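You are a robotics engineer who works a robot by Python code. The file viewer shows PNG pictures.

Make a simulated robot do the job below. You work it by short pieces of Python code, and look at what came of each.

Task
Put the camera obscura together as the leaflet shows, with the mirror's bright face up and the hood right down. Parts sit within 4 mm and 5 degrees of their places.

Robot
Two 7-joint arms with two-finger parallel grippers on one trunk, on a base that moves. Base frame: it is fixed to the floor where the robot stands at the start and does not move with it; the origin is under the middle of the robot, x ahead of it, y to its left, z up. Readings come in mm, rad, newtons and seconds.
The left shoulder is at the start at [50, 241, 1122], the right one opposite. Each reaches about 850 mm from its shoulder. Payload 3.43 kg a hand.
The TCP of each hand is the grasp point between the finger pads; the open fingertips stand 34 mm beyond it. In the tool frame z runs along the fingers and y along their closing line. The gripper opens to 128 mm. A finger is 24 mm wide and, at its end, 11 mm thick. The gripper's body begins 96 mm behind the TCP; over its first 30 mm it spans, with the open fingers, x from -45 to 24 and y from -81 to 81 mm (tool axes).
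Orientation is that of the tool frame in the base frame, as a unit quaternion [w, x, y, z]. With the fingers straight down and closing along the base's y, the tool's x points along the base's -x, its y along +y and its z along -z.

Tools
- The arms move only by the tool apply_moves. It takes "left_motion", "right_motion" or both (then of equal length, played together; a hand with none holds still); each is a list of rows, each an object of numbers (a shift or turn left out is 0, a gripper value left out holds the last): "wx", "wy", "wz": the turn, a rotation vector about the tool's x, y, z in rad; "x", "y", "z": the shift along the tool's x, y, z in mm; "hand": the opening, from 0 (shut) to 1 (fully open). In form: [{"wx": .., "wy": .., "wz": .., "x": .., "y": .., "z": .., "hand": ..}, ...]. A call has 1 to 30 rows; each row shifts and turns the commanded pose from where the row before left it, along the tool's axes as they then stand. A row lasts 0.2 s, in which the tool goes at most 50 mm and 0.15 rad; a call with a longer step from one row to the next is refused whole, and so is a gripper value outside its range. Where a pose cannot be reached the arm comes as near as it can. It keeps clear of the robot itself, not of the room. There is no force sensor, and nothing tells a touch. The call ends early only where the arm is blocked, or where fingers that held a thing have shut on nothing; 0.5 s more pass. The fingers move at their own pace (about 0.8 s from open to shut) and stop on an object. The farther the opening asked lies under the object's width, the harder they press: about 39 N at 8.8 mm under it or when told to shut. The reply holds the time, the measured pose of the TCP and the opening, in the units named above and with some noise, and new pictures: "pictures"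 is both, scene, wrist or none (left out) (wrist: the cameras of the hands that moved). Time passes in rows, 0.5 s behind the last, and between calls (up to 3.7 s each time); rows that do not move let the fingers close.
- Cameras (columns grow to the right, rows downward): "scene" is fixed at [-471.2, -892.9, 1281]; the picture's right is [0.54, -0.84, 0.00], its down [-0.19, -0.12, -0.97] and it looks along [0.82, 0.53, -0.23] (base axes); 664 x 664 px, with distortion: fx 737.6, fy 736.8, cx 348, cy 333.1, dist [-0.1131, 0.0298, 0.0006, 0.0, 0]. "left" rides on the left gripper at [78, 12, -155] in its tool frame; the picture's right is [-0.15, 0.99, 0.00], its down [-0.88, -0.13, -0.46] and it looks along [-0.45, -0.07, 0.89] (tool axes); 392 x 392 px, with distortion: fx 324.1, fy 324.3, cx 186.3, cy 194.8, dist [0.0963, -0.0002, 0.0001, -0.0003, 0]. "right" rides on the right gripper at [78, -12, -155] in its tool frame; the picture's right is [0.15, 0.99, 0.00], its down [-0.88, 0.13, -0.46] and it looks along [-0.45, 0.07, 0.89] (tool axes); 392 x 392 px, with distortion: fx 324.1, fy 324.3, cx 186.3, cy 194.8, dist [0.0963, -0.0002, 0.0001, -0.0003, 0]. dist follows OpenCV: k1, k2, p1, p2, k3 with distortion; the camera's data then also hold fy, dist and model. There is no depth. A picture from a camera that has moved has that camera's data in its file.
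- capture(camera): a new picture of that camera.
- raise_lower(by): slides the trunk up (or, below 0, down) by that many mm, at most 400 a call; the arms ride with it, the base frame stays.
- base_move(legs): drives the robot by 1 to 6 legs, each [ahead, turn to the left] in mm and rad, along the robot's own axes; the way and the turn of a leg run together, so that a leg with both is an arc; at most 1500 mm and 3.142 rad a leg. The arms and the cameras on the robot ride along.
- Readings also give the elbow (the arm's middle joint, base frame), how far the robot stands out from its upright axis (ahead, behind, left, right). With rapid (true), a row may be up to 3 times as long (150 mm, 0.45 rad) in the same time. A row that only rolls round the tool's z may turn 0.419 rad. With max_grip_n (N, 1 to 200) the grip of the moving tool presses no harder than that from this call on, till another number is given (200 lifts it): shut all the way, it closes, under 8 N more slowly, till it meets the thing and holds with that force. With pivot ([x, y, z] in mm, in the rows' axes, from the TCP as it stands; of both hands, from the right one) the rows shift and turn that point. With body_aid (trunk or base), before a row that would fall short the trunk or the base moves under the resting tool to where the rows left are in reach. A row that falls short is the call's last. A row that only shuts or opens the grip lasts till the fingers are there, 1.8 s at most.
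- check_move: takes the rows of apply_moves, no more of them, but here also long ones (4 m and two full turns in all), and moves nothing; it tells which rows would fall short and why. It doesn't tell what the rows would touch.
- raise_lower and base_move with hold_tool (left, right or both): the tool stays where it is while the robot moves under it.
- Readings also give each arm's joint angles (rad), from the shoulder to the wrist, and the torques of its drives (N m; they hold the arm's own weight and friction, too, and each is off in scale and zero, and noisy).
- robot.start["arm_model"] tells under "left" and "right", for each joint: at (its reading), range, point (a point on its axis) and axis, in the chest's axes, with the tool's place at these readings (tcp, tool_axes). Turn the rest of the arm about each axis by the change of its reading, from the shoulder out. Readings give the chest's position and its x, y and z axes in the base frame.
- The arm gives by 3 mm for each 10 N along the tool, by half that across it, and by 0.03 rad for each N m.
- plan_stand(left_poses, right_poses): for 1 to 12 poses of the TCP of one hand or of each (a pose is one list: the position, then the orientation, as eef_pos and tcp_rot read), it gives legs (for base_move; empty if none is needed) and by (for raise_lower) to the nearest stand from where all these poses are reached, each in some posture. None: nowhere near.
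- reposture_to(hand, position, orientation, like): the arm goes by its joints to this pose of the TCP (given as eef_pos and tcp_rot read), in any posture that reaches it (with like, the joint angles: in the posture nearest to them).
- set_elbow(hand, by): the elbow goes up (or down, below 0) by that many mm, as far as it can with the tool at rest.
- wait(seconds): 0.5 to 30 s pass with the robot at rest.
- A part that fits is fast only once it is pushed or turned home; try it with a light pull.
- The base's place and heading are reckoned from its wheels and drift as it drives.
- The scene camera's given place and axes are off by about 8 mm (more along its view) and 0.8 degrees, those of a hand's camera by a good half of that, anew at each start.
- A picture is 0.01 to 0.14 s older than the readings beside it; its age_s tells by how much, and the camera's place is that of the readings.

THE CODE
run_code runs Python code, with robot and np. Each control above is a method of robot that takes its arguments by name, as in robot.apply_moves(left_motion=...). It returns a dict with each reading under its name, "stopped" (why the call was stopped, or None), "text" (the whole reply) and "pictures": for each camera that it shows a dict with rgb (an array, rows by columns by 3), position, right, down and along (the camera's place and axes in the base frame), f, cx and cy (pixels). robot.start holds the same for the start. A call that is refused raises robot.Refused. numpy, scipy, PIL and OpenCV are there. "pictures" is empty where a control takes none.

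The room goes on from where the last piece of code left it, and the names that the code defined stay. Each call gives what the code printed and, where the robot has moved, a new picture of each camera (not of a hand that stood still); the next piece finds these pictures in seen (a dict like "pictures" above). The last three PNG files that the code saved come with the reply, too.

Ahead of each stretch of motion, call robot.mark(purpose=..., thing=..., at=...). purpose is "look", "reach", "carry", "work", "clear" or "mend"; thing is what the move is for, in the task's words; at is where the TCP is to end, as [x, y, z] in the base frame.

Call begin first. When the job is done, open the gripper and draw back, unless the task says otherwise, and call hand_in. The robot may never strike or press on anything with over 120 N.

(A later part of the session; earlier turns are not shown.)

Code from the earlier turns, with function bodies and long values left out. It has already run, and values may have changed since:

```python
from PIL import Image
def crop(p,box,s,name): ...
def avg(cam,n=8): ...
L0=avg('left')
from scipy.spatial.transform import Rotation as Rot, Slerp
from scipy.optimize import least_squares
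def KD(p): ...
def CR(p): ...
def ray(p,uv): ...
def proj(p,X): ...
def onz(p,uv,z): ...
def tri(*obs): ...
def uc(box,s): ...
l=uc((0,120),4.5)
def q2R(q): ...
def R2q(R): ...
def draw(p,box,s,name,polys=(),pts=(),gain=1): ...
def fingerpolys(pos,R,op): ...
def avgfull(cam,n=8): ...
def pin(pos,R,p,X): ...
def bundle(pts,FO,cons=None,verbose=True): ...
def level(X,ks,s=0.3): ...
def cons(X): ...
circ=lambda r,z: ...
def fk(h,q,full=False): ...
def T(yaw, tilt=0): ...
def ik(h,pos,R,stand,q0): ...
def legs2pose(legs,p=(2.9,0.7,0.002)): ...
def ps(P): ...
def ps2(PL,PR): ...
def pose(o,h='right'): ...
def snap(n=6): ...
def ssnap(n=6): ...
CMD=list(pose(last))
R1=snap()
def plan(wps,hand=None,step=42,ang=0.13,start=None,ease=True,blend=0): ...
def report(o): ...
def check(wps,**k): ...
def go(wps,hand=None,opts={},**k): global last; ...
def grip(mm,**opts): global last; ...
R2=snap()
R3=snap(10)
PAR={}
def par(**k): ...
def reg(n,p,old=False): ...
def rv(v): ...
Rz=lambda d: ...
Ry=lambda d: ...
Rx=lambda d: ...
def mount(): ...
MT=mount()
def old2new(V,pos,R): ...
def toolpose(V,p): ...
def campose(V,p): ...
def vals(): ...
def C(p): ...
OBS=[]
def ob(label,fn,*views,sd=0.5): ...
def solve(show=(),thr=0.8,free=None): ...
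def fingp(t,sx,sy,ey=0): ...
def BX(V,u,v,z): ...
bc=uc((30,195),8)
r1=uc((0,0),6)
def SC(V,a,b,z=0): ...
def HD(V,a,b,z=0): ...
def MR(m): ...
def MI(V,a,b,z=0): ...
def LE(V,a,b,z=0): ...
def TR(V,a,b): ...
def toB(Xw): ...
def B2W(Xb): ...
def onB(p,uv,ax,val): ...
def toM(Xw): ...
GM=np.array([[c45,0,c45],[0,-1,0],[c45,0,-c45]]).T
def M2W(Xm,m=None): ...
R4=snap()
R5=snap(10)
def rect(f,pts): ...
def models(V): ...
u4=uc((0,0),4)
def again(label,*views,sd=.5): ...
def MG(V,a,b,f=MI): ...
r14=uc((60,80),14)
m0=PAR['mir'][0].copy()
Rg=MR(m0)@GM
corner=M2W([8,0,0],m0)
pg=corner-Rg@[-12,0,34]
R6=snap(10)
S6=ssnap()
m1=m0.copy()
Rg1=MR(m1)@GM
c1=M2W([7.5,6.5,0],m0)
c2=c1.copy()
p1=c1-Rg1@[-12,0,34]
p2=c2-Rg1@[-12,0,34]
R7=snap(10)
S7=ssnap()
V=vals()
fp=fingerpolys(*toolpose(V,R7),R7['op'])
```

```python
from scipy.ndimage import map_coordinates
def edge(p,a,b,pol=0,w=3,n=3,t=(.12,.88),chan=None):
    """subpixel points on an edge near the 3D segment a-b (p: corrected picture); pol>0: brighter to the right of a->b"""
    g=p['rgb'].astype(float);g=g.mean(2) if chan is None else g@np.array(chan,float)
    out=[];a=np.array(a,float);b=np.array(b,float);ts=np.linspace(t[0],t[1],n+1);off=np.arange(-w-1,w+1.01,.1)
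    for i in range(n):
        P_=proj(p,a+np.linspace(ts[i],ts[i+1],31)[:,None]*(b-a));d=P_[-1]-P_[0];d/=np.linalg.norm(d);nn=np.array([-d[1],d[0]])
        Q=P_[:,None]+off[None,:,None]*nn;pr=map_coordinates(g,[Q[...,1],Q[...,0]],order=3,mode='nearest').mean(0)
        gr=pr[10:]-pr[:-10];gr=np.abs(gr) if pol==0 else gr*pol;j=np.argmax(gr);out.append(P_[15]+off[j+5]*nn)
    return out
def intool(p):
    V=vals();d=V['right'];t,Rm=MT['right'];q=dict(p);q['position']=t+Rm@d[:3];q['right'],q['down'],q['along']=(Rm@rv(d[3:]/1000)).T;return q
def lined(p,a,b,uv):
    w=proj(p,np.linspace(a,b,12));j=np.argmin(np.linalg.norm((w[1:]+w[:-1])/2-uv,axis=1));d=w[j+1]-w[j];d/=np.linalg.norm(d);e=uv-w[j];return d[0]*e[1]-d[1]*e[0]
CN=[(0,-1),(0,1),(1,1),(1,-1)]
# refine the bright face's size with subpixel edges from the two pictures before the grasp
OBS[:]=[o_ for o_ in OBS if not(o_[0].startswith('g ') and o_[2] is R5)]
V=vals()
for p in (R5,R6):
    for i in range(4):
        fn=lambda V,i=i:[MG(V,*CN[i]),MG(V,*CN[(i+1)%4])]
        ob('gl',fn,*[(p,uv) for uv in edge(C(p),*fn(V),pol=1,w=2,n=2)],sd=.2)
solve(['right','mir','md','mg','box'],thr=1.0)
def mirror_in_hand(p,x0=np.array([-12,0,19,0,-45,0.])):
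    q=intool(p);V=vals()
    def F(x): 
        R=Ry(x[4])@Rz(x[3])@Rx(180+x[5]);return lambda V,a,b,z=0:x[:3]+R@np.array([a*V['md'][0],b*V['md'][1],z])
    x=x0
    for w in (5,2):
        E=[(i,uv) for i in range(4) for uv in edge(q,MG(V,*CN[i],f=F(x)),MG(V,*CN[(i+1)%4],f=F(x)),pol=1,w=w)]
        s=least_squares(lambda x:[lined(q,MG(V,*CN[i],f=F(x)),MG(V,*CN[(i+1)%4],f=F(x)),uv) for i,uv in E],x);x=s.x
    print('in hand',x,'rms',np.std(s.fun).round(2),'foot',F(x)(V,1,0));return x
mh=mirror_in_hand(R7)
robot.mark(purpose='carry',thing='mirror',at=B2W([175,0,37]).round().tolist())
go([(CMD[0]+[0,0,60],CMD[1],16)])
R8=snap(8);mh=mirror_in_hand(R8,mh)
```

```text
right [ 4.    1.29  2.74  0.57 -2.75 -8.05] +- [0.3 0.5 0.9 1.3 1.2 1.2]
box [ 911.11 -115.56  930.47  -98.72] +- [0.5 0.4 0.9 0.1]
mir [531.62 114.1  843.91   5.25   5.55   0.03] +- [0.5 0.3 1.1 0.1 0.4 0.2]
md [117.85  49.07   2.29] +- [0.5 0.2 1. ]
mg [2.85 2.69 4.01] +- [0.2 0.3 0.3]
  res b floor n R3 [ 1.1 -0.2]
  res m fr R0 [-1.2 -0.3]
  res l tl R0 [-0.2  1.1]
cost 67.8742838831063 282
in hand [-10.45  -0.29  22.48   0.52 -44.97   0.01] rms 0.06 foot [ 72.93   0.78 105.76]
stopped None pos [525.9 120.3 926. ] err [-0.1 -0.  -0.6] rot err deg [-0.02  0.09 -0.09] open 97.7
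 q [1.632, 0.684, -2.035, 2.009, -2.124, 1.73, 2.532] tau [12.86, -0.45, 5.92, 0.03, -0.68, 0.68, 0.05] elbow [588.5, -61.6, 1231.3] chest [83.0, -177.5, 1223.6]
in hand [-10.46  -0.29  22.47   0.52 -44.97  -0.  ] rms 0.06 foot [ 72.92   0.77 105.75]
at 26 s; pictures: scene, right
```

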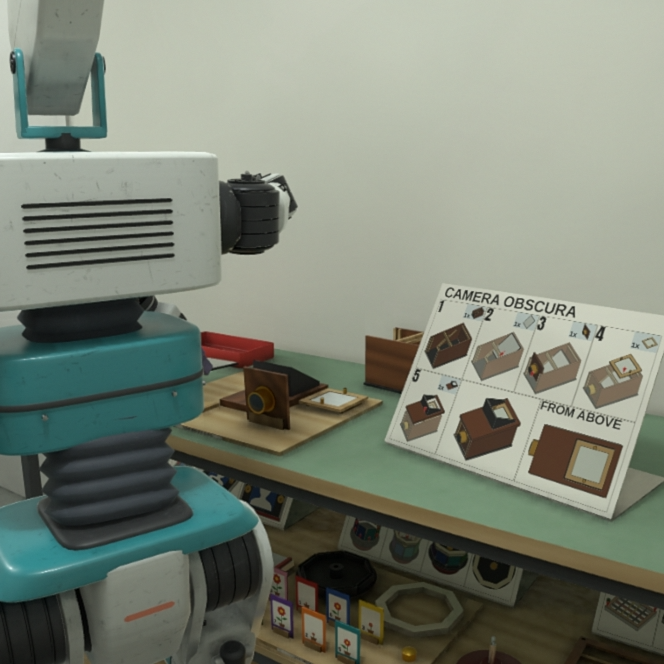

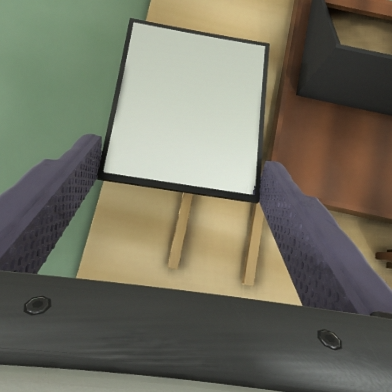

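```python
by=PAR['box'][0][3]
wa=([590,70,1010],T(-160,-30));wb=([800,-150,1062],T(-115,-8));wc=(B2W([205,0,124]),T(by))
check([wa,wb,wc,(B2W([213,0,81]),T(by)),(B2W([169,0,37]),T(by))],blend=2)
go([wa,wb],blend=2,step=35,ang=.11);R9=snap(8);reg('R9',R9);S9=ssnap();reg('S9',S9);mh=mirror_in_hand(R9,mh)
def boxpolys(V):
    L_,Wo,Wi,H_,tb=V['bd'];f=lambda *a:BX(V,*a)
    out=[[f(0,-Wi,0),f(0,-Wo,0),f(L_,-Wo,0),f(L_,Wo,0),f(0,Wo,0),f(0,Wi,0),f(L_-tb,Wi,0),f(L_-tb,-Wi,0),f(0,-Wi,0)]]
    return out
def railpolys(V):
    f=lambda *a:BX(V,*a);out=[]
    for sg in(1,-1):
        out+= [[f(75,sg*50.1,75-172),f(154,sg*50.1,154-172),f(154,sg*44.6,154-172),f(75,sg*44.6,75-172)],[f(65,sg*50.1,65-157),f(118,sg*50.1,118-157),f(118,sg*44.6,118-157),f(65,sg*44.6,65-157)]]
    return out
def mirpoly(x,pos,R):
    Rm=Ry(x[4])@Rz(x[3])@Rx(180+x[5]);return [pos+R@(x[:3]+Rm@np.array([a*117.85,b*49,0])) for a,b in CN+CN[:1]]
V=vals();tp=toolpose(V,R9)
draw(C(R9),(0,0,392,320),4,'a.png',boxpolys(V)+railpolys(V),gain=1.4)
draw(C(S9),(290,250,430,370),9,'b.png',[mirpoly(mh,*tp)]+fingerpolys(*tp,98),gain=1.3)
```

```text
19 every row is in reach
stopped None pos [ 799.1 -147.5 1060. ] err [-0.9  2.5 -2. ] rot err deg [-0.07 -0.21  0.01] open 97.7
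 q [2.105, 1.813, -1.723, 1.532, -1.684, 1.794, -0.243] tau [2.55, -8.3, 6.6, 0.44, 0.06, -0.3, 0.04] elbow [589.9, -382.8, 1193.4] chest [83.0, -177.4, 1223.1]
in hand [-10.45  -0.29  22.58   0.55 -45.05  -0.06] rms 0.06 foot [ 72.8    0.85 105.99]
at 29 s; pictures: scene, right, a.png, b.png
```

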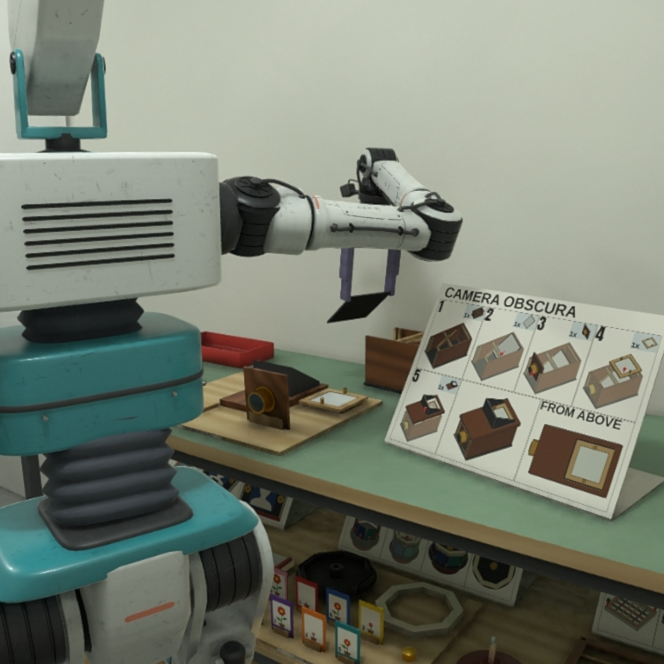

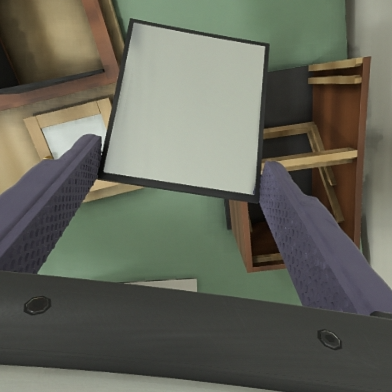

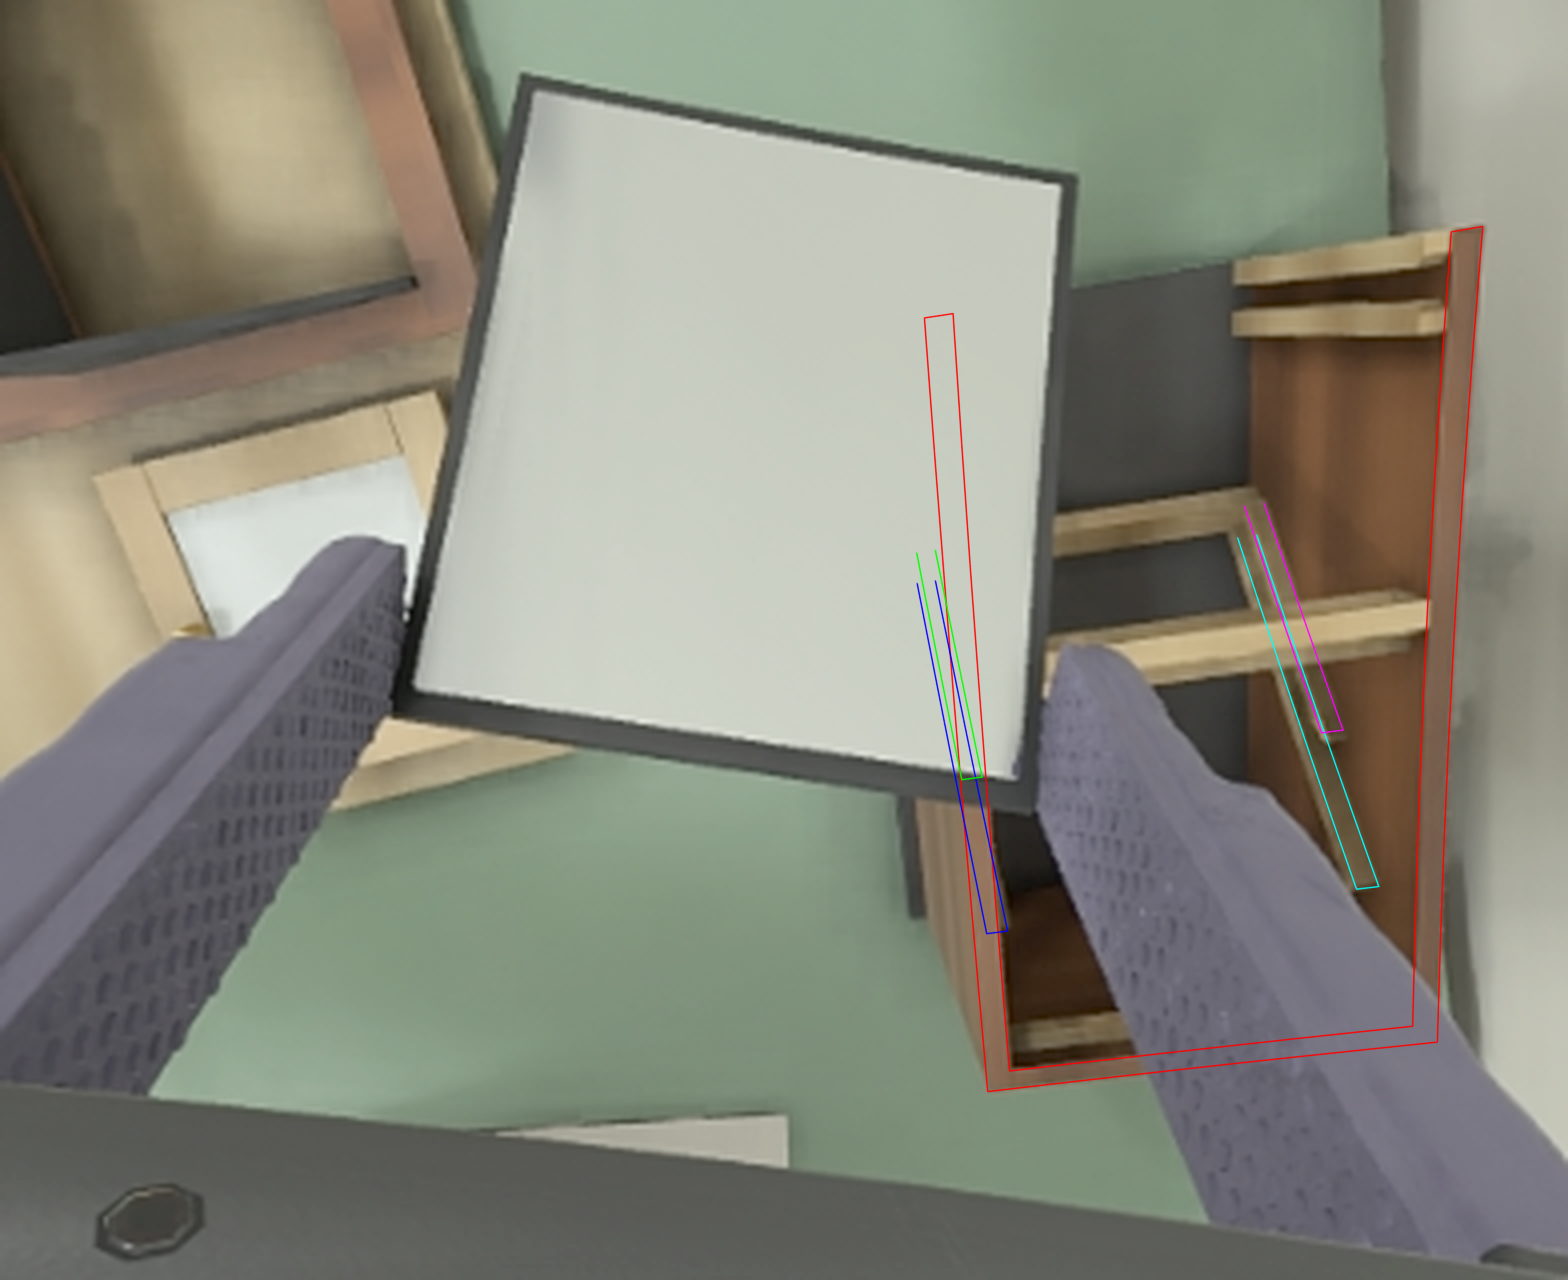

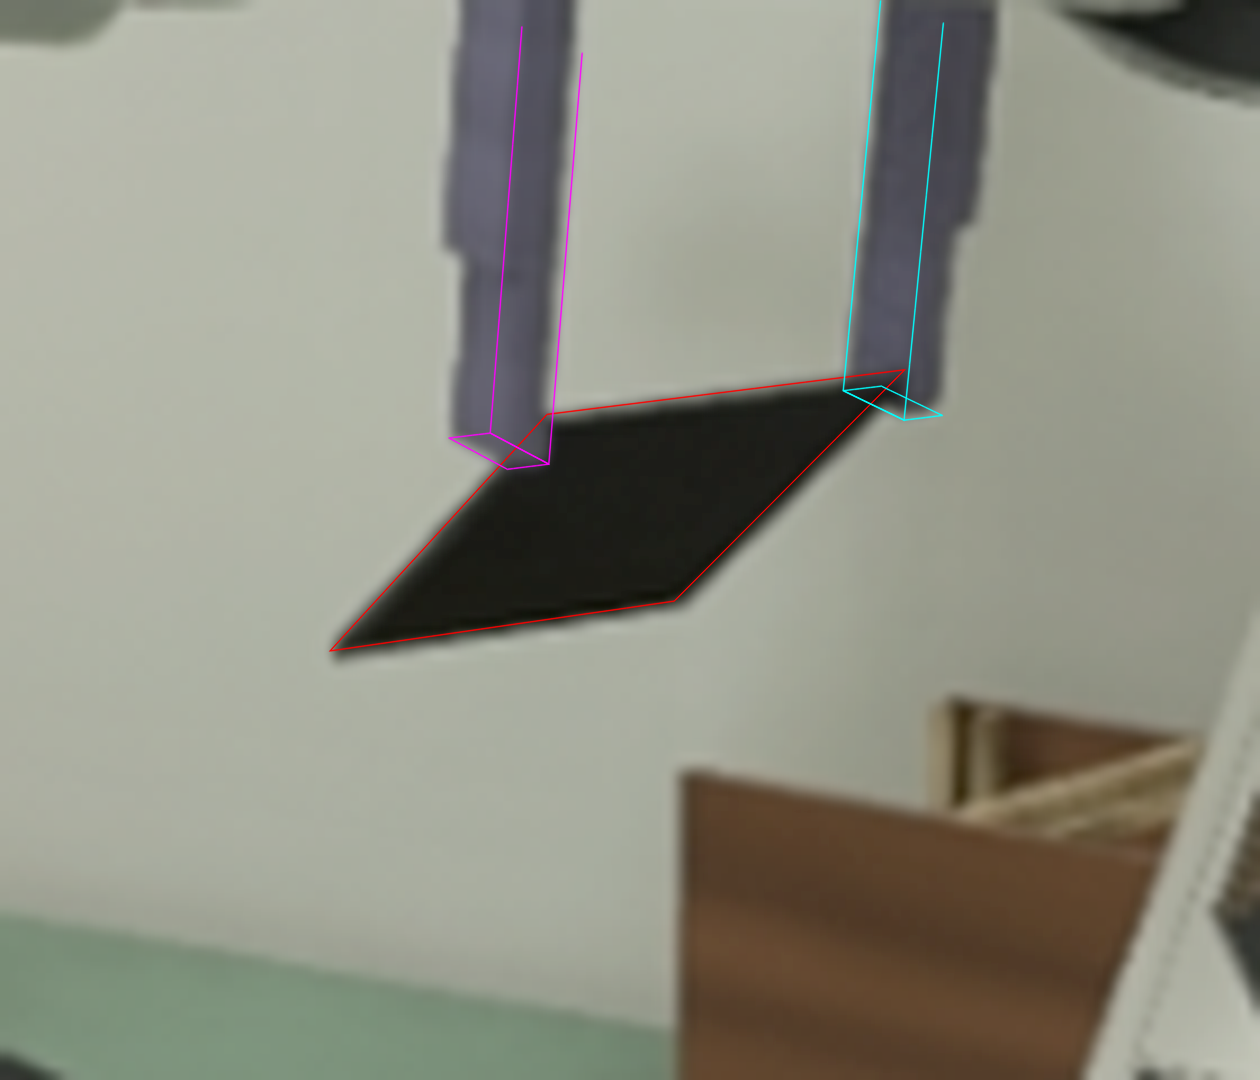

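```python
again('b ff',(R9,u4(1483,226)));again('b bn',(R9,u4(989,1091)));again('b ffi',(R9,u4(1451,231)))
GR=(-1,1,0)
V=vals()
def bl(u0,v0,u1,v1):
    def fn(V):
        L_,Wo,Wi,H_,tb=V['bd'];U=lambda u:{'L':L_,'l':L_-tb}.get(u,u);Wv=lambda v:{'o':Wo,'-o':-Wo,'i':Wi,'-i':-Wi}.get(v,v)
        return [BX(V,U(u0),Wv(v0),0),BX(V,U(u1),Wv(v1),0)]
    return fn
solve(['box','bd','right'],thr=1.3)
V=vals()
Image.fromarray(np.hstack([draw(C(R9),(290,115,365,235),10,None,gain=1.6),draw(C(R9),(290,115,365,235),10,None,boxpolys(V)+railpolys(V),gain=1.6)])).save('a.png')
for uv in [(657,690),(838,566),(688,697),(842,592),(848,612),(950,545),(852,630),(980,545),(858,652),(1003,548)]:
    a=onB(R2,bc(*uv),1,50.1);b=onB(R2,bc(*uv),1,44.1);print(uv,round(a[0]-a[2],1),round(b[0]-b[2],1))
by=PAR['box'][0][3]
wc=(B2W([205,0,122]),T(by))
go([wc],step=30,ang=.1);R10=snap(10);reg('R10',R10);mh=mirror_in_hand(R10,mh);V=vals()
tp=toolpose(V,R10);print(toB(mirpoly(mh,*tp)))
draw(C(R10),(100,0,300,130),7,'b.png',boxpolys(V),gain=1.4)
```

```text
right [ 4.01  1.28  2.77  0.56 -2.78 -8.06] +- [0.3 0.5 0.9 1.3 1.2 1.2]
box [ 911.15 -115.58  930.43  -98.7 ] +- [0.4 0.4 0.9 0.1]
bd [189.63  56.11  50.11 103.44   5.28] +- [0.6 0.2 0.2 0.9 0.5]
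cost 68.06353798796813 288
(657, 690) 185.8 178.4
(838, 566) 186.9 179.5
(688, 697) 177.4 170.2
(842, 592) 177.8 170.6
(848, 612) 170.4 163.3
(950, 545) 169.7 162.6
(852, 630) 164.0 157.0
(980, 545) 163.3 156.3
(858, 652) 156.2 149.3
(1003, 548) 157.4 150.5
stopped None pos [ 880.8 -316.8 1053.3] err [0.7 1.4 0.9] rot err deg [-0.26 -0.22  0.27] open 97.7
 q [2.0, 1.756, -1.531, 0.894, -1.937, 1.871, -1.164] tau [0.51, -7.81, 5.0, 1.22, -0.15, -0.27, 0.05] elbow [599.2, -373.5, 1205.5] chest [83.0, -177.4, 1221.1]
in hand [-10.41  -0.34  22.46   0.58 -45.12  -0.1 ] rms 0.04 foot [ 72.75   0.85 105.97]
[[214.62  50.28 101.42]
 [214.51 -47.71 100.23]
 [131.66 -46.6   16.42]
 [131.77  51.39  17.61]
 [214.62  50.28 101.42]]
at 31 s; pictures: scene, right, a.png, b.png
```

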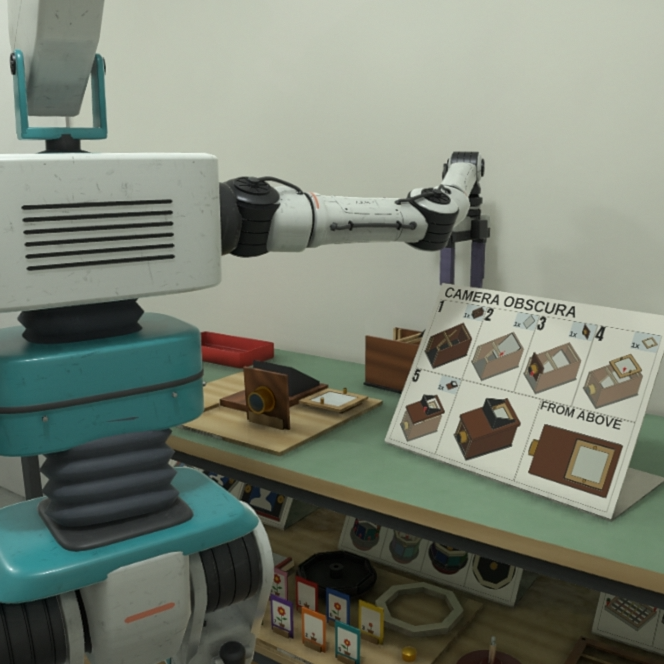

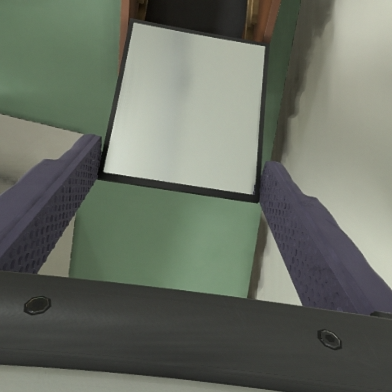

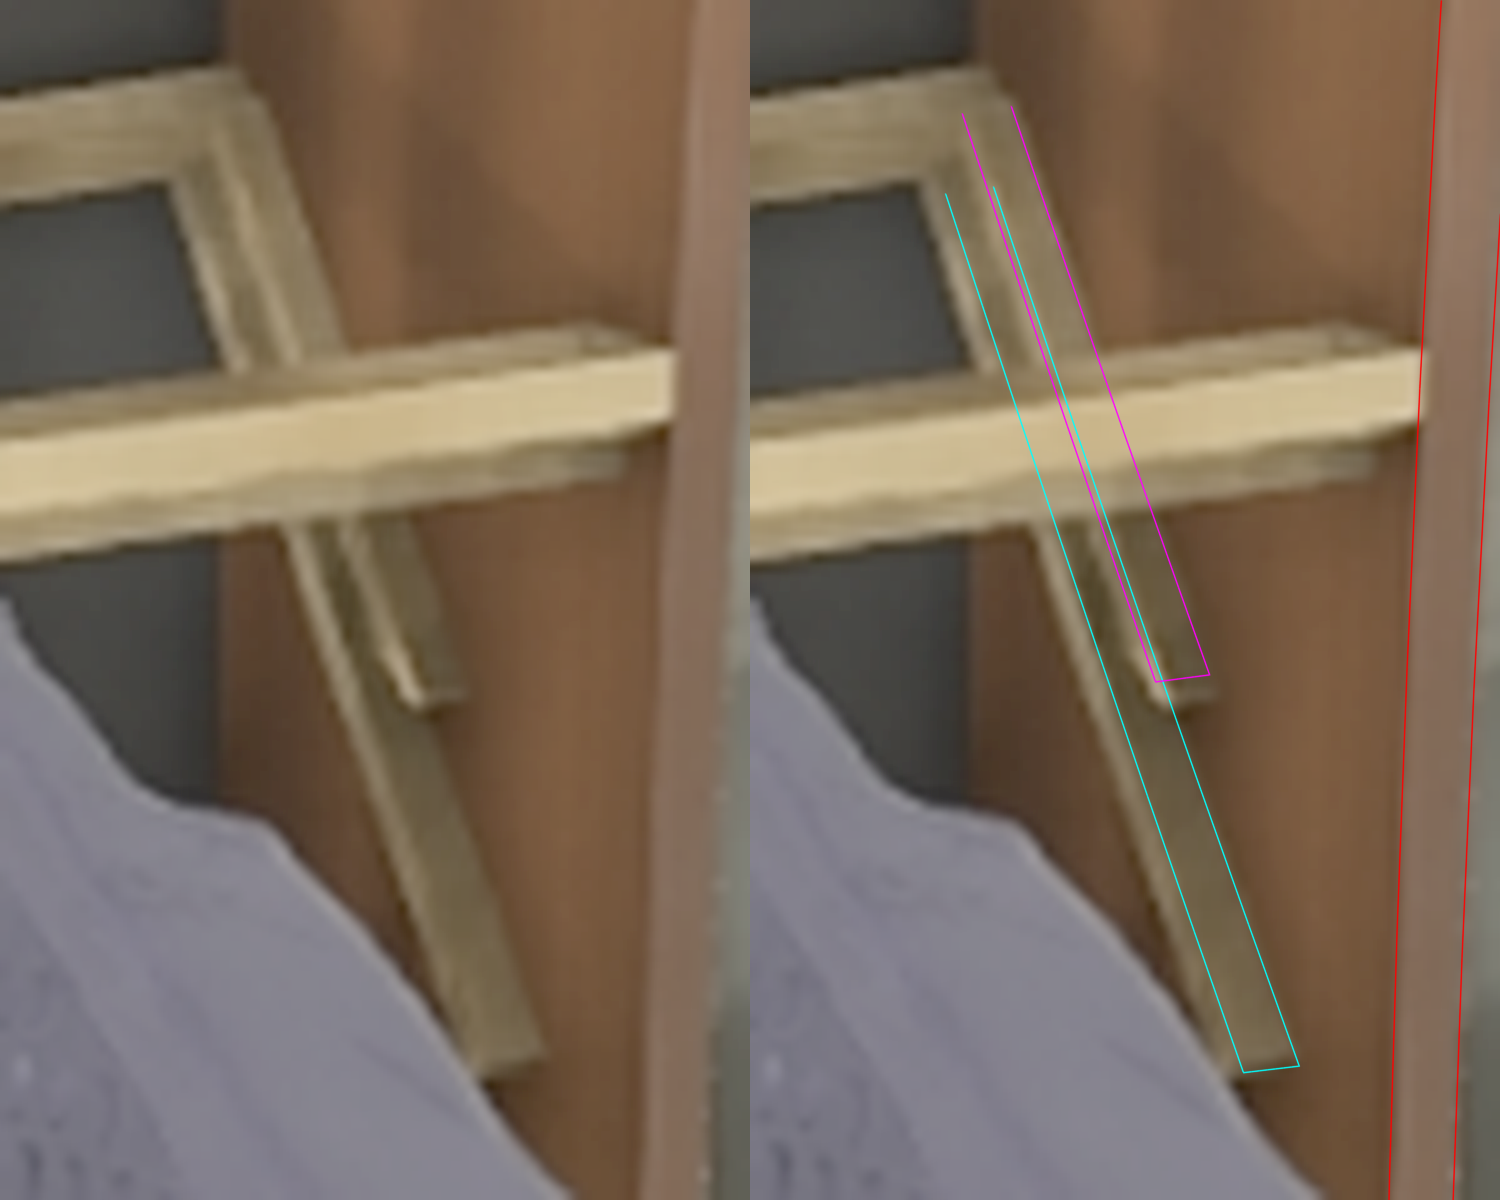

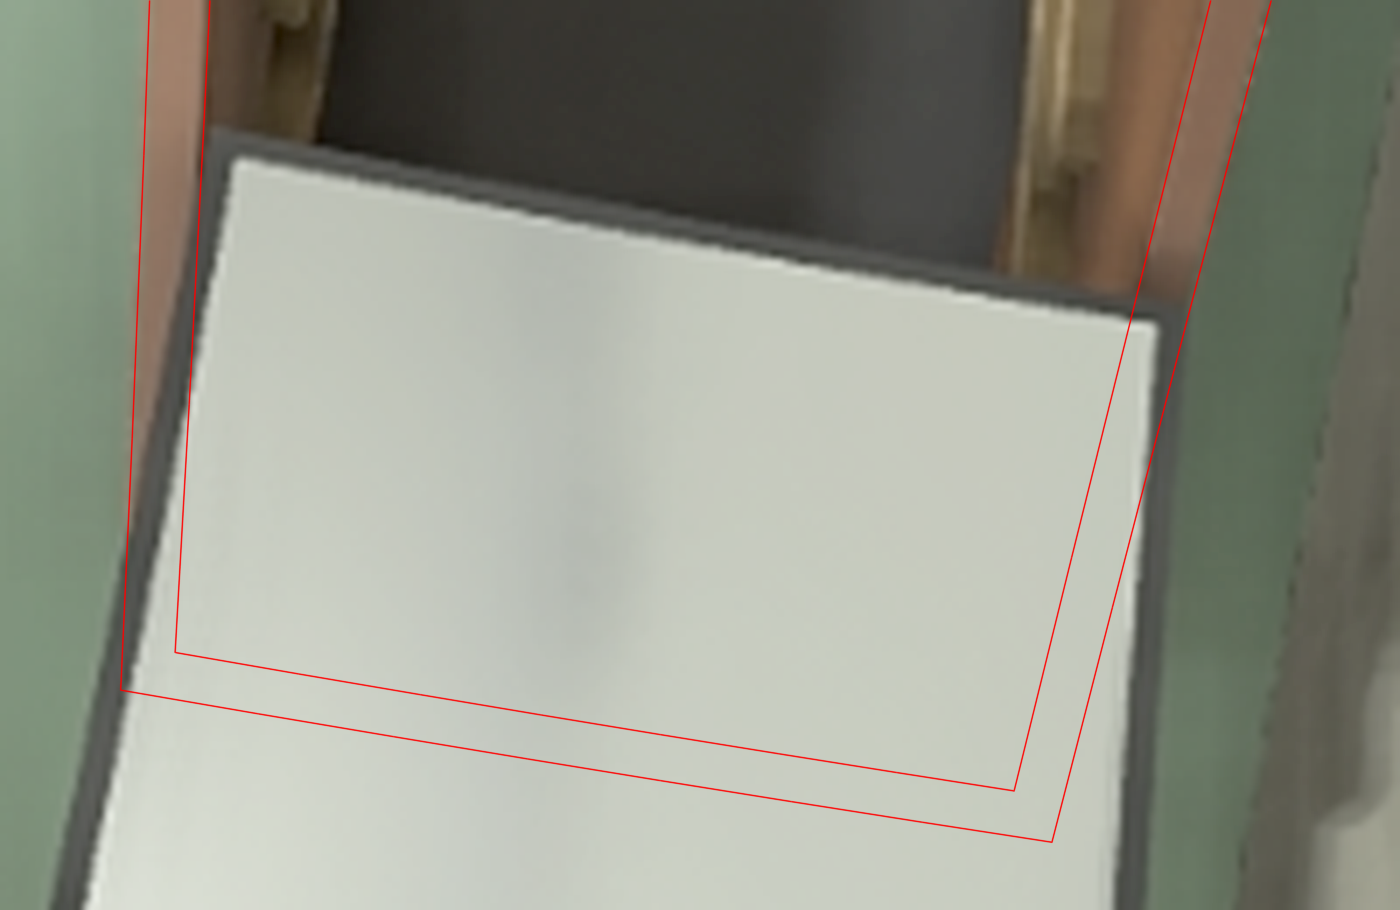

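```python
def addlines(p,segs,sd=.3,w=2,n=1):
    V=vals()
    for sg in segs:
        fn=bl(*sg[:4]);ob('rim'+str(sg[:4]),fn,*[(p,uv) for uv in edge(C(p),*fn(V),w=w,n=n,t=(0,1),chan=sg[4] if len(sg)>4 else None)],sd=sd)
addlines(R3,[(25,'-o',180,'-o',GR),(40,'o',180,'o',GR),(95,'-i',170,'-i')],n=3)
addlines(R10,[(114,'-o',160,'-o',GR),(114,'-i',126,'-i'),(100,'o',125,'o',GR)])
solve(['box','bd','ownR10'],thr=1.3)
print([ (o_[0],o_[2]['name'],round(lined(C(o_[2]),*o_[1](vals()),o_[3]),2)) for o_ in OBS if o_[0].startswith('rim')])
V=vals();tp=toolpose(V,R10);print(toB(mirpoly(mh,*tp)))
def mir_tool(ufoot,zfoot,v=0):
    Rw=Rz(PAR['box'][0][3]+180)@Ry(45);Rm=Ry(mh[4])@Rz(mh[3])@Rx(180+mh[5]);Rt=Rw@Rm.T
    return B2W([ufoot,v,zfoot])-Rt@(mh[:3]+Rm@[117.85,0,0]),Rt
def setbias(p,gr=1):
    global BIAS
    pos,R=toolpose(vals(),p);BIAS=(pos-p['cmd'][0],rv(gr*Rot.from_matrix(R@p['cmd'][1].T).as_rotvec()));print('bias',BIAS[0],np.degrees(Rot.from_matrix(BIAS[1]).as_rotvec()))
def aim(t,step=10): return (t[0]-BIAS[0],BIAS[1].T@t[1],step)
setbias(R10)
go([aim(mir_tool(136,5.5),5)]);R11=snap(10);reg('R11',R11);mh=mirror_in_hand(R11,mh)
addlines(R11,[(119,'-o',165,'-o',GR),(119,'-i',130,'-i'),(105,'o',135,'o',GR)]);solve(['ownR11'],free=['ownR11'],thr=1.4)
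V=vals();tp=toolpose(V,R11);print(toB(mirpoly(mh,*tp)));setbias(R11)
Image.fromarray(np.vstack([draw(C(R11),(100,0,300,80),7,None,gain=1.4),draw(C(R11),(100,0,300,80),7,None,boxpolys(V)+[mirpoly(mh,*tp)],gain=1.4)])).save('a.png')
```

```text
box [ 911.04 -115.6   930.47  -98.74] +- [0.4 0.4 0.9 0.1]
bd [189.56  56.07  50.22 103.41   5.28] +- [0.5 0.2 0.2 0.9 0.5]
ownR10 [ 0.14 -0.02 -0.02 -0.15 -0.03  0.14] +- [0.3 0.4 0.4 1.2 1.2 1.2]
cost 69.08260109644358 300
[("rim(25, '-o', 180, '-o')", 'R3', np.float64(-0.03)), ("rim(25, '-o', 180, '-o')", 'R3', np.float64(0.05)), ("rim(25, '-o', 180, '-o')", 'R3', np.float64(0.03)), ("rim(40, 'o', 180, 'o')", 'R3', np.float64(-0.16)), ("rim(40, 'o', 180, 'o')", 'R3', np.float64(0.02)), ("rim(40, 'o', 180, 'o')", 'R3', np.float64(0.1)), ("rim(95, '-i', 170, '-i')", 'R3', np.float64(-0.03)), ("rim(95, '-i', 170, '-i')", 'R3', np.float64(0.07)), ("rim(95, '-i', 170, '-i')", 'R3', np.float64(0.06)), ("rim(114, '-o', 160, '-o')", 'R10', np.float64(-0.11)), ("rim(114, '-i', 126, '-i')", 'R10', np.float64(0.17)), ("rim(100, 'o', 125, 'o')", 'R10', np.float64(-0.01))]
[[214.56  50.66 101.36]
 [214.5  -47.34 100.16]
 [131.65 -46.25  16.35]
 [131.71  51.74  17.55]
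 [214.56  50.66 101.36]]
bias [1.75 0.67 1.23] [-0.25 -0.19  0.26]
stopped None pos [ 878.9 -321.5 1041.1] err [0.9 1.4 0.5] rot err deg [ 0.08 -0.2   0.15] open 97.7
 q [1.99, 1.775, -1.564, 0.892, -1.897, 1.841, -1.168] tau [0.37, -6.94, 4.77, 1.27, 0.01, -0.25, 0.03] elbow [591.5, -379.8, 1204.6] chest [83.0, -177.3, 1221.1]
in hand [-10.47  -0.3   22.62   0.53 -45.07  -0.09] rms 0.04 foot [ 72.75   0.8  106.06]
ownR11 [-0.02  0.   -0.26  0.04 -0.19 -0.06] +- [0.2 0.4 0.4 1.1 1.2 1.2]
cost 52.586597210938876 303
[[219.44  49.02  87.79]
 [219.26 -48.98  87.87]
 [135.38 -48.9    5.09]
 [135.56  49.1    5.  ]
 [219.44  49.02  87.79]]
bias [1.74 0.59 0.44] [ 0.08 -0.23  0.13]
at 33 s; pictures: scene, right, a.png
```

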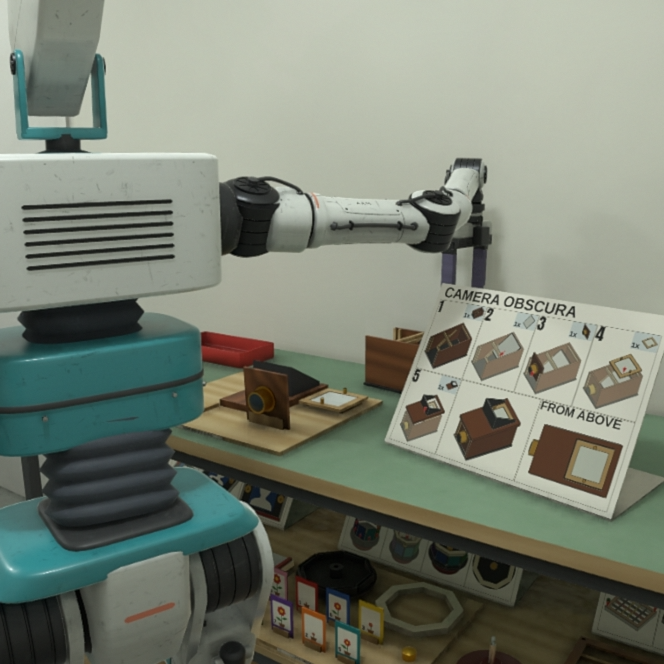

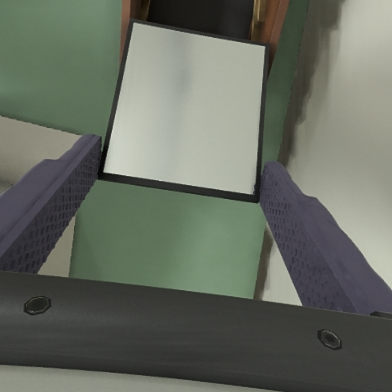

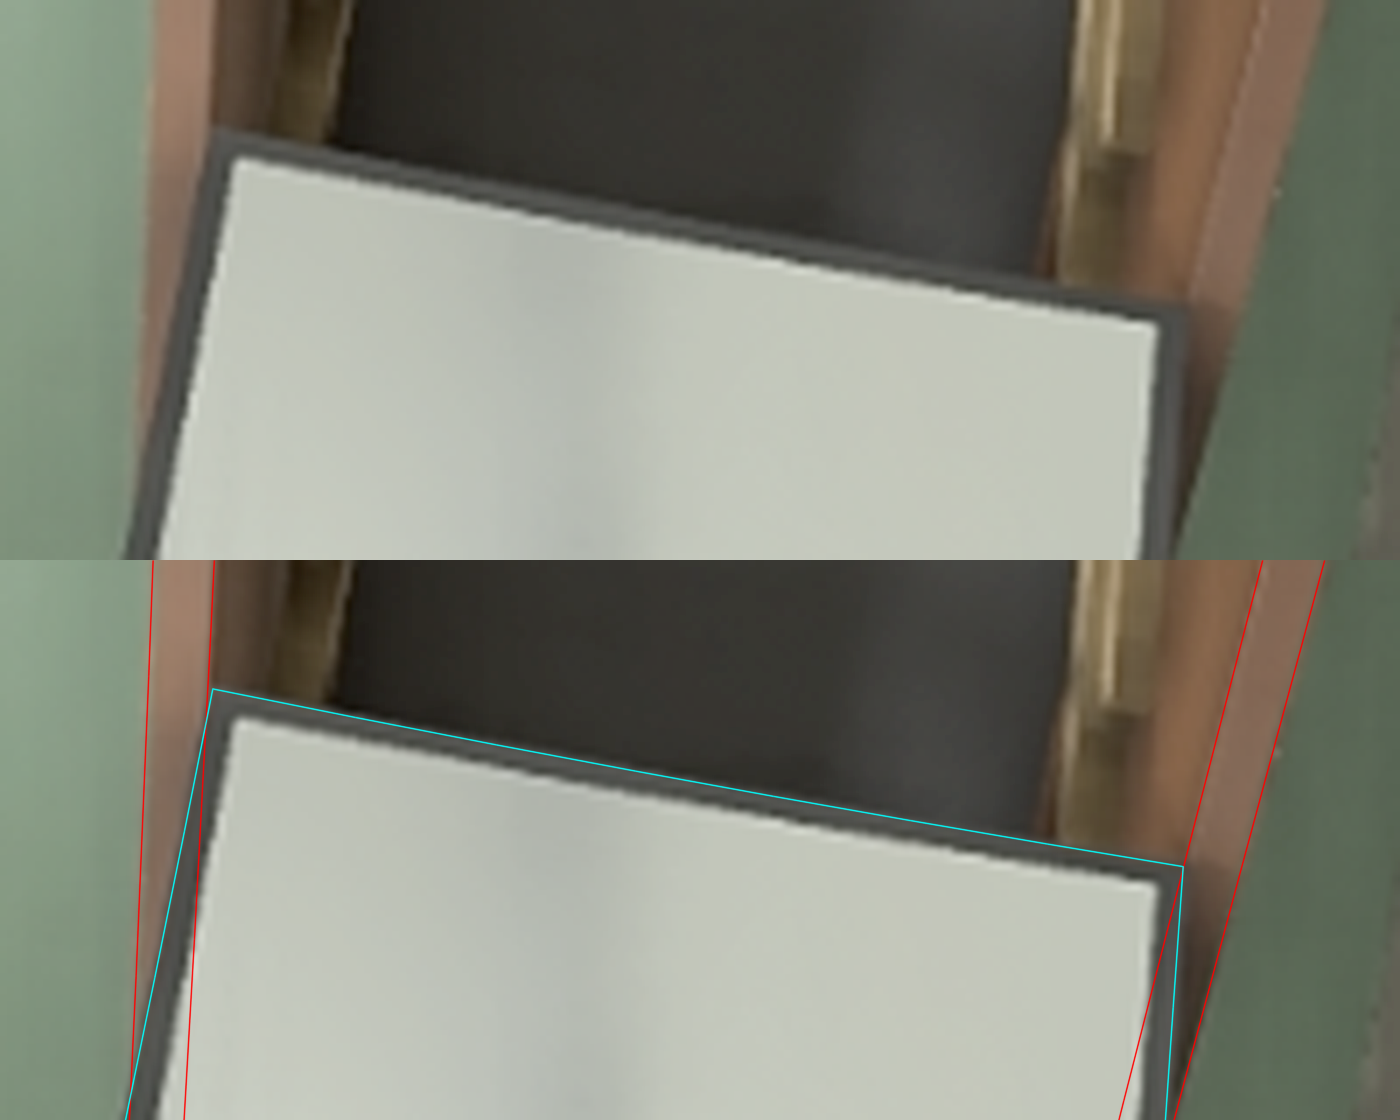

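```python
K=165.3
go([aim(mir_tool(136,-24),6),aim(mir_tool(133,133-K),4),aim(mir_tool(126,126-K),5)])
R12=snap(10);reg('R12',R12);mh2=mirror_in_hand(R12,mh)
addlines(R12,[(112,'-o',180,'-o',GR),(112,'-i',140,'-i'),(100,'o',160,'o',GR)],n=2);solve(['ownR12'],free=['ownR12'],thr=1.4)
V=vals();tp=toolpose(V,R12);print(toB(mirpoly(mh2,*tp)));setbias(R12)
Image.fromarray(np.vstack([draw(C(R12),(100,0,300,100),7,None,gain=1.4),draw(C(R12),(100,0,300,100),7,None,boxpolys(V)+railpolys(V),gain=1.4)])).save('a.png')
```

```text
stopped None pos [ 879.7 -312.1  997. ] err [0.2 0.7 0.3] rot err deg [ 0.23 -0.11 -0.04] open 97.7
 q [2.028, 1.796, -1.763, 0.915, -1.799, 1.716, -1.127] tau [0.56, -7.81, 5.28, 0.81, -0.07, -0.09, 0.08] elbow [590.8, -377.7, 1194.4] chest [83.7, -177.6, 1220.8]
in hand [-11.33  -1.81  24.73   2.2  -44.55  -2.46] rms 1.04 foot [ 72.59   2.71 107.35]
ownR12 [ 0.44 -0.06 -0.76 -0.23 -0.33  0.24] +- [0.2 0.4 0.3 1.2 1.2 1.2]
cost 55.25399318121232 309
[[210.    47.29  43.74]
 [210.52 -50.6   39.01]
 [126.35 -47.07 -43.4 ]
 [125.83  50.82 -38.67]
 [210.    47.29  43.74]]
bias [ 1.66  0.48 -0.1 ] [ 0.19 -0.16 -0.03]
at 35 s; pictures: scene, right, a.png
```

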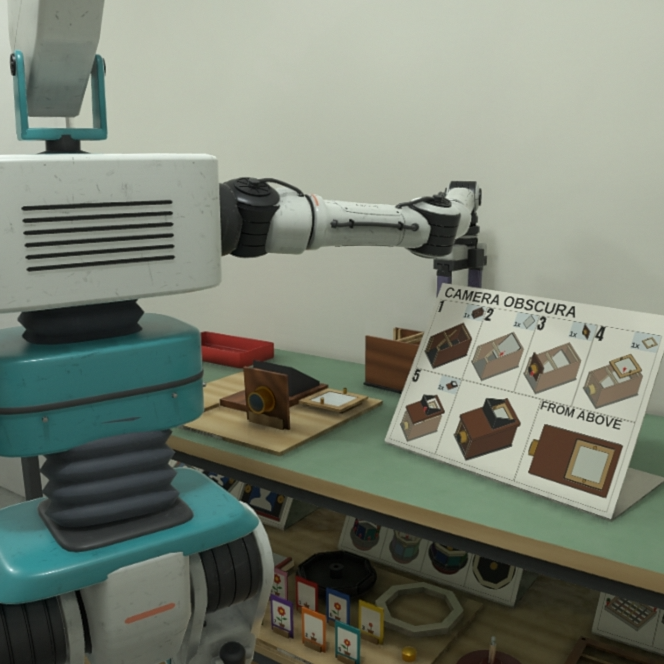

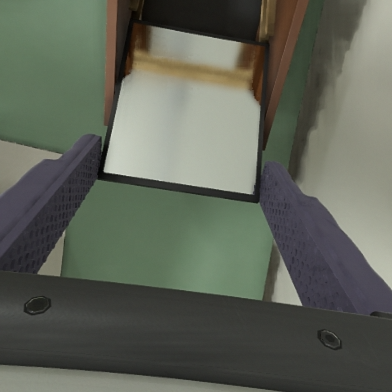

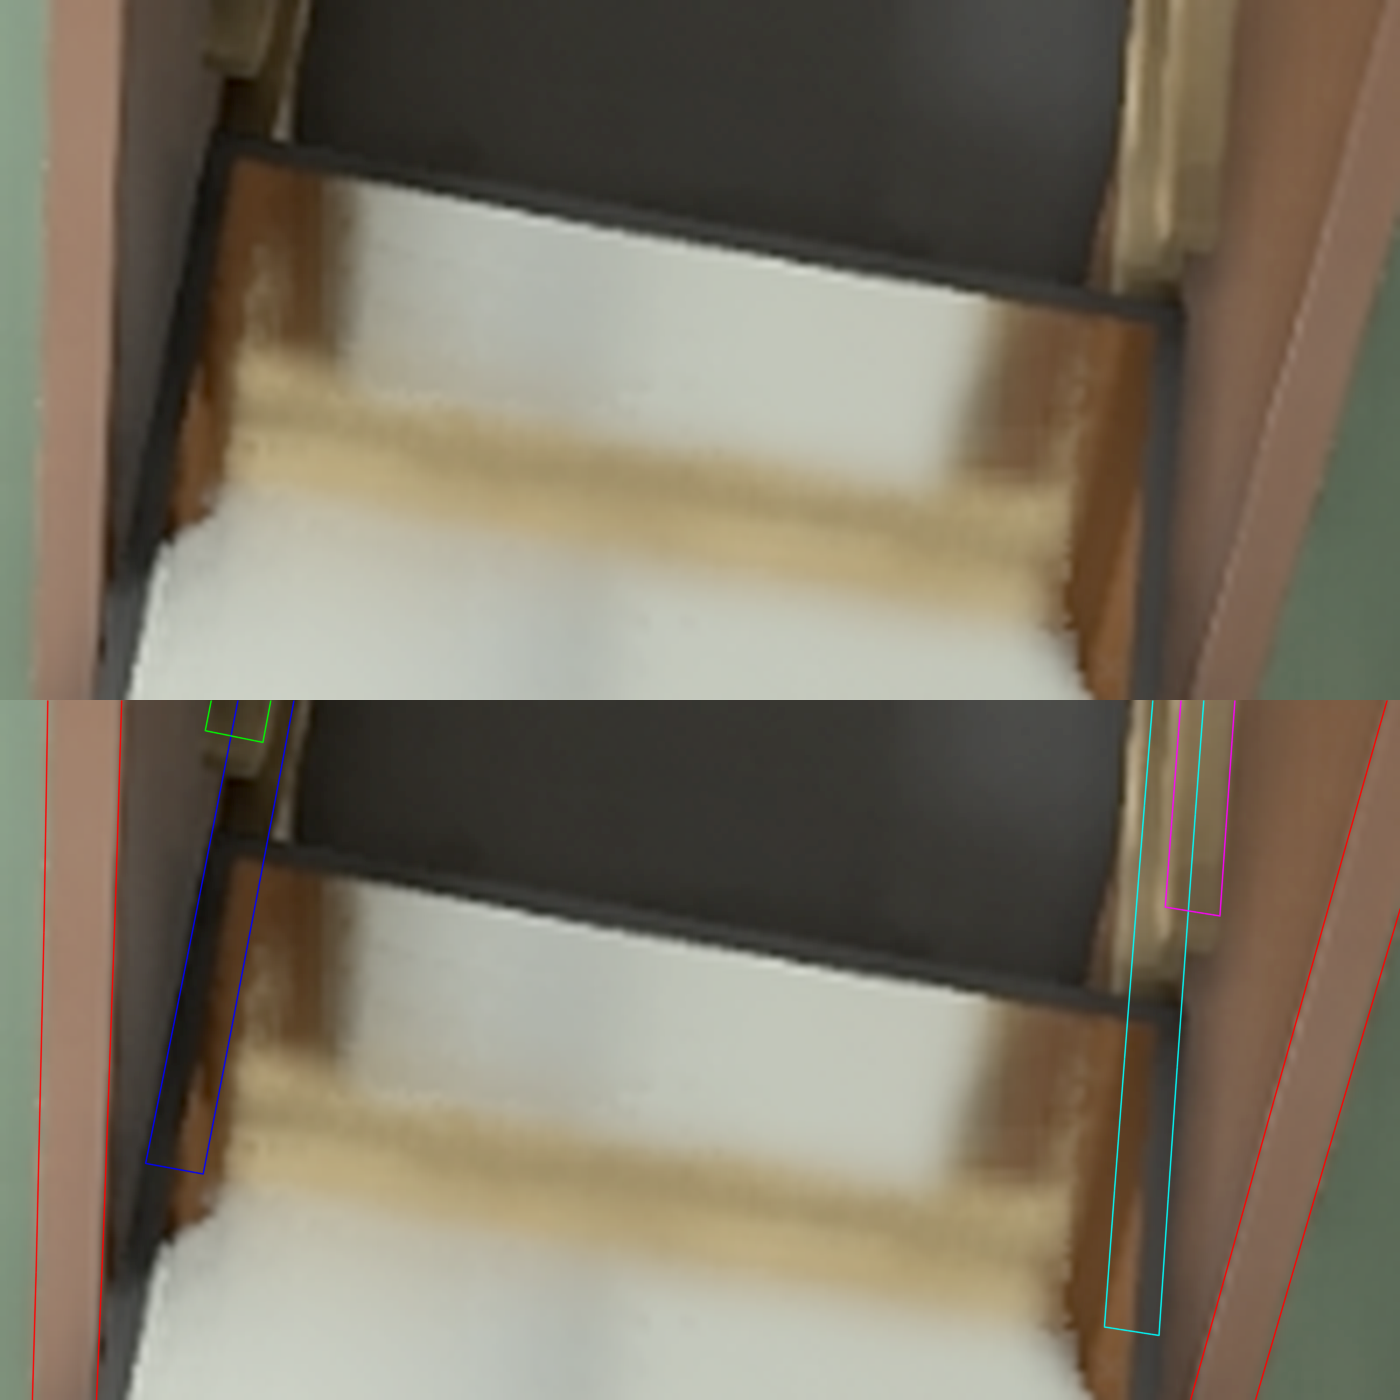

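```python
robot.mark(purpose='work',thing='mirror',at=mir_tool(96.5,96.5-K)[0].round().tolist())
go([aim(mir_tool(111,111-K),4)])
R13=snap(10);reg('R13',R13);S13=ssnap();reg('S13',S13)
V=vals();tp=toolpose(V,R13);print(toB(mirpoly(mh,*tp)),toB(tp[0]))
bar=[[B2W([82.6,-50,0]),B2W([82.6,50,0])]]
draw(C(R13),(90,0,320,160),6,'a.png',boxpolys(V)+[mirpoly(mh,*tp)]+bar,gain=1.5)
def sdiff(a,b,box,s,name):
    A=draw(a,box,s,None,gain=1.4);B=draw(b,box,s,None,gain=1.4);Image.fromarray(np.hstack([B,np.clip(128+2*(B.astype(int)-A),0,255).astype(np.uint8)])).save(name)
sdiff(S9,S13,(355,315,430,400),8,'b.png')
```

```text
stopped None pos [ 882.5 -297.   982. ] err [ 0.6  0.9 -0.2] rot err deg [ 0.33 -0.04 -0.2 ] open 97.7
 q [2.014, 1.775, -1.838, 0.916, -1.737, 1.656, -1.094] tau [1.43, -8.01, 4.99, 0.26, -0.09, -0.23, 0.05] elbow [596.2, -376.2, 1197.0] chest [83.6, -177.6, 1220.8]
[[194.16  47.82  28.71]
 [193.95 -50.18  28.88]
 [110.41 -50.14 -54.25]
 [110.63  47.86 -54.42]
 [194.16  47.82  28.71]] [183.66  -0.7   51.45]
at 37 s; pictures: scene, right, a.png, b.png
```

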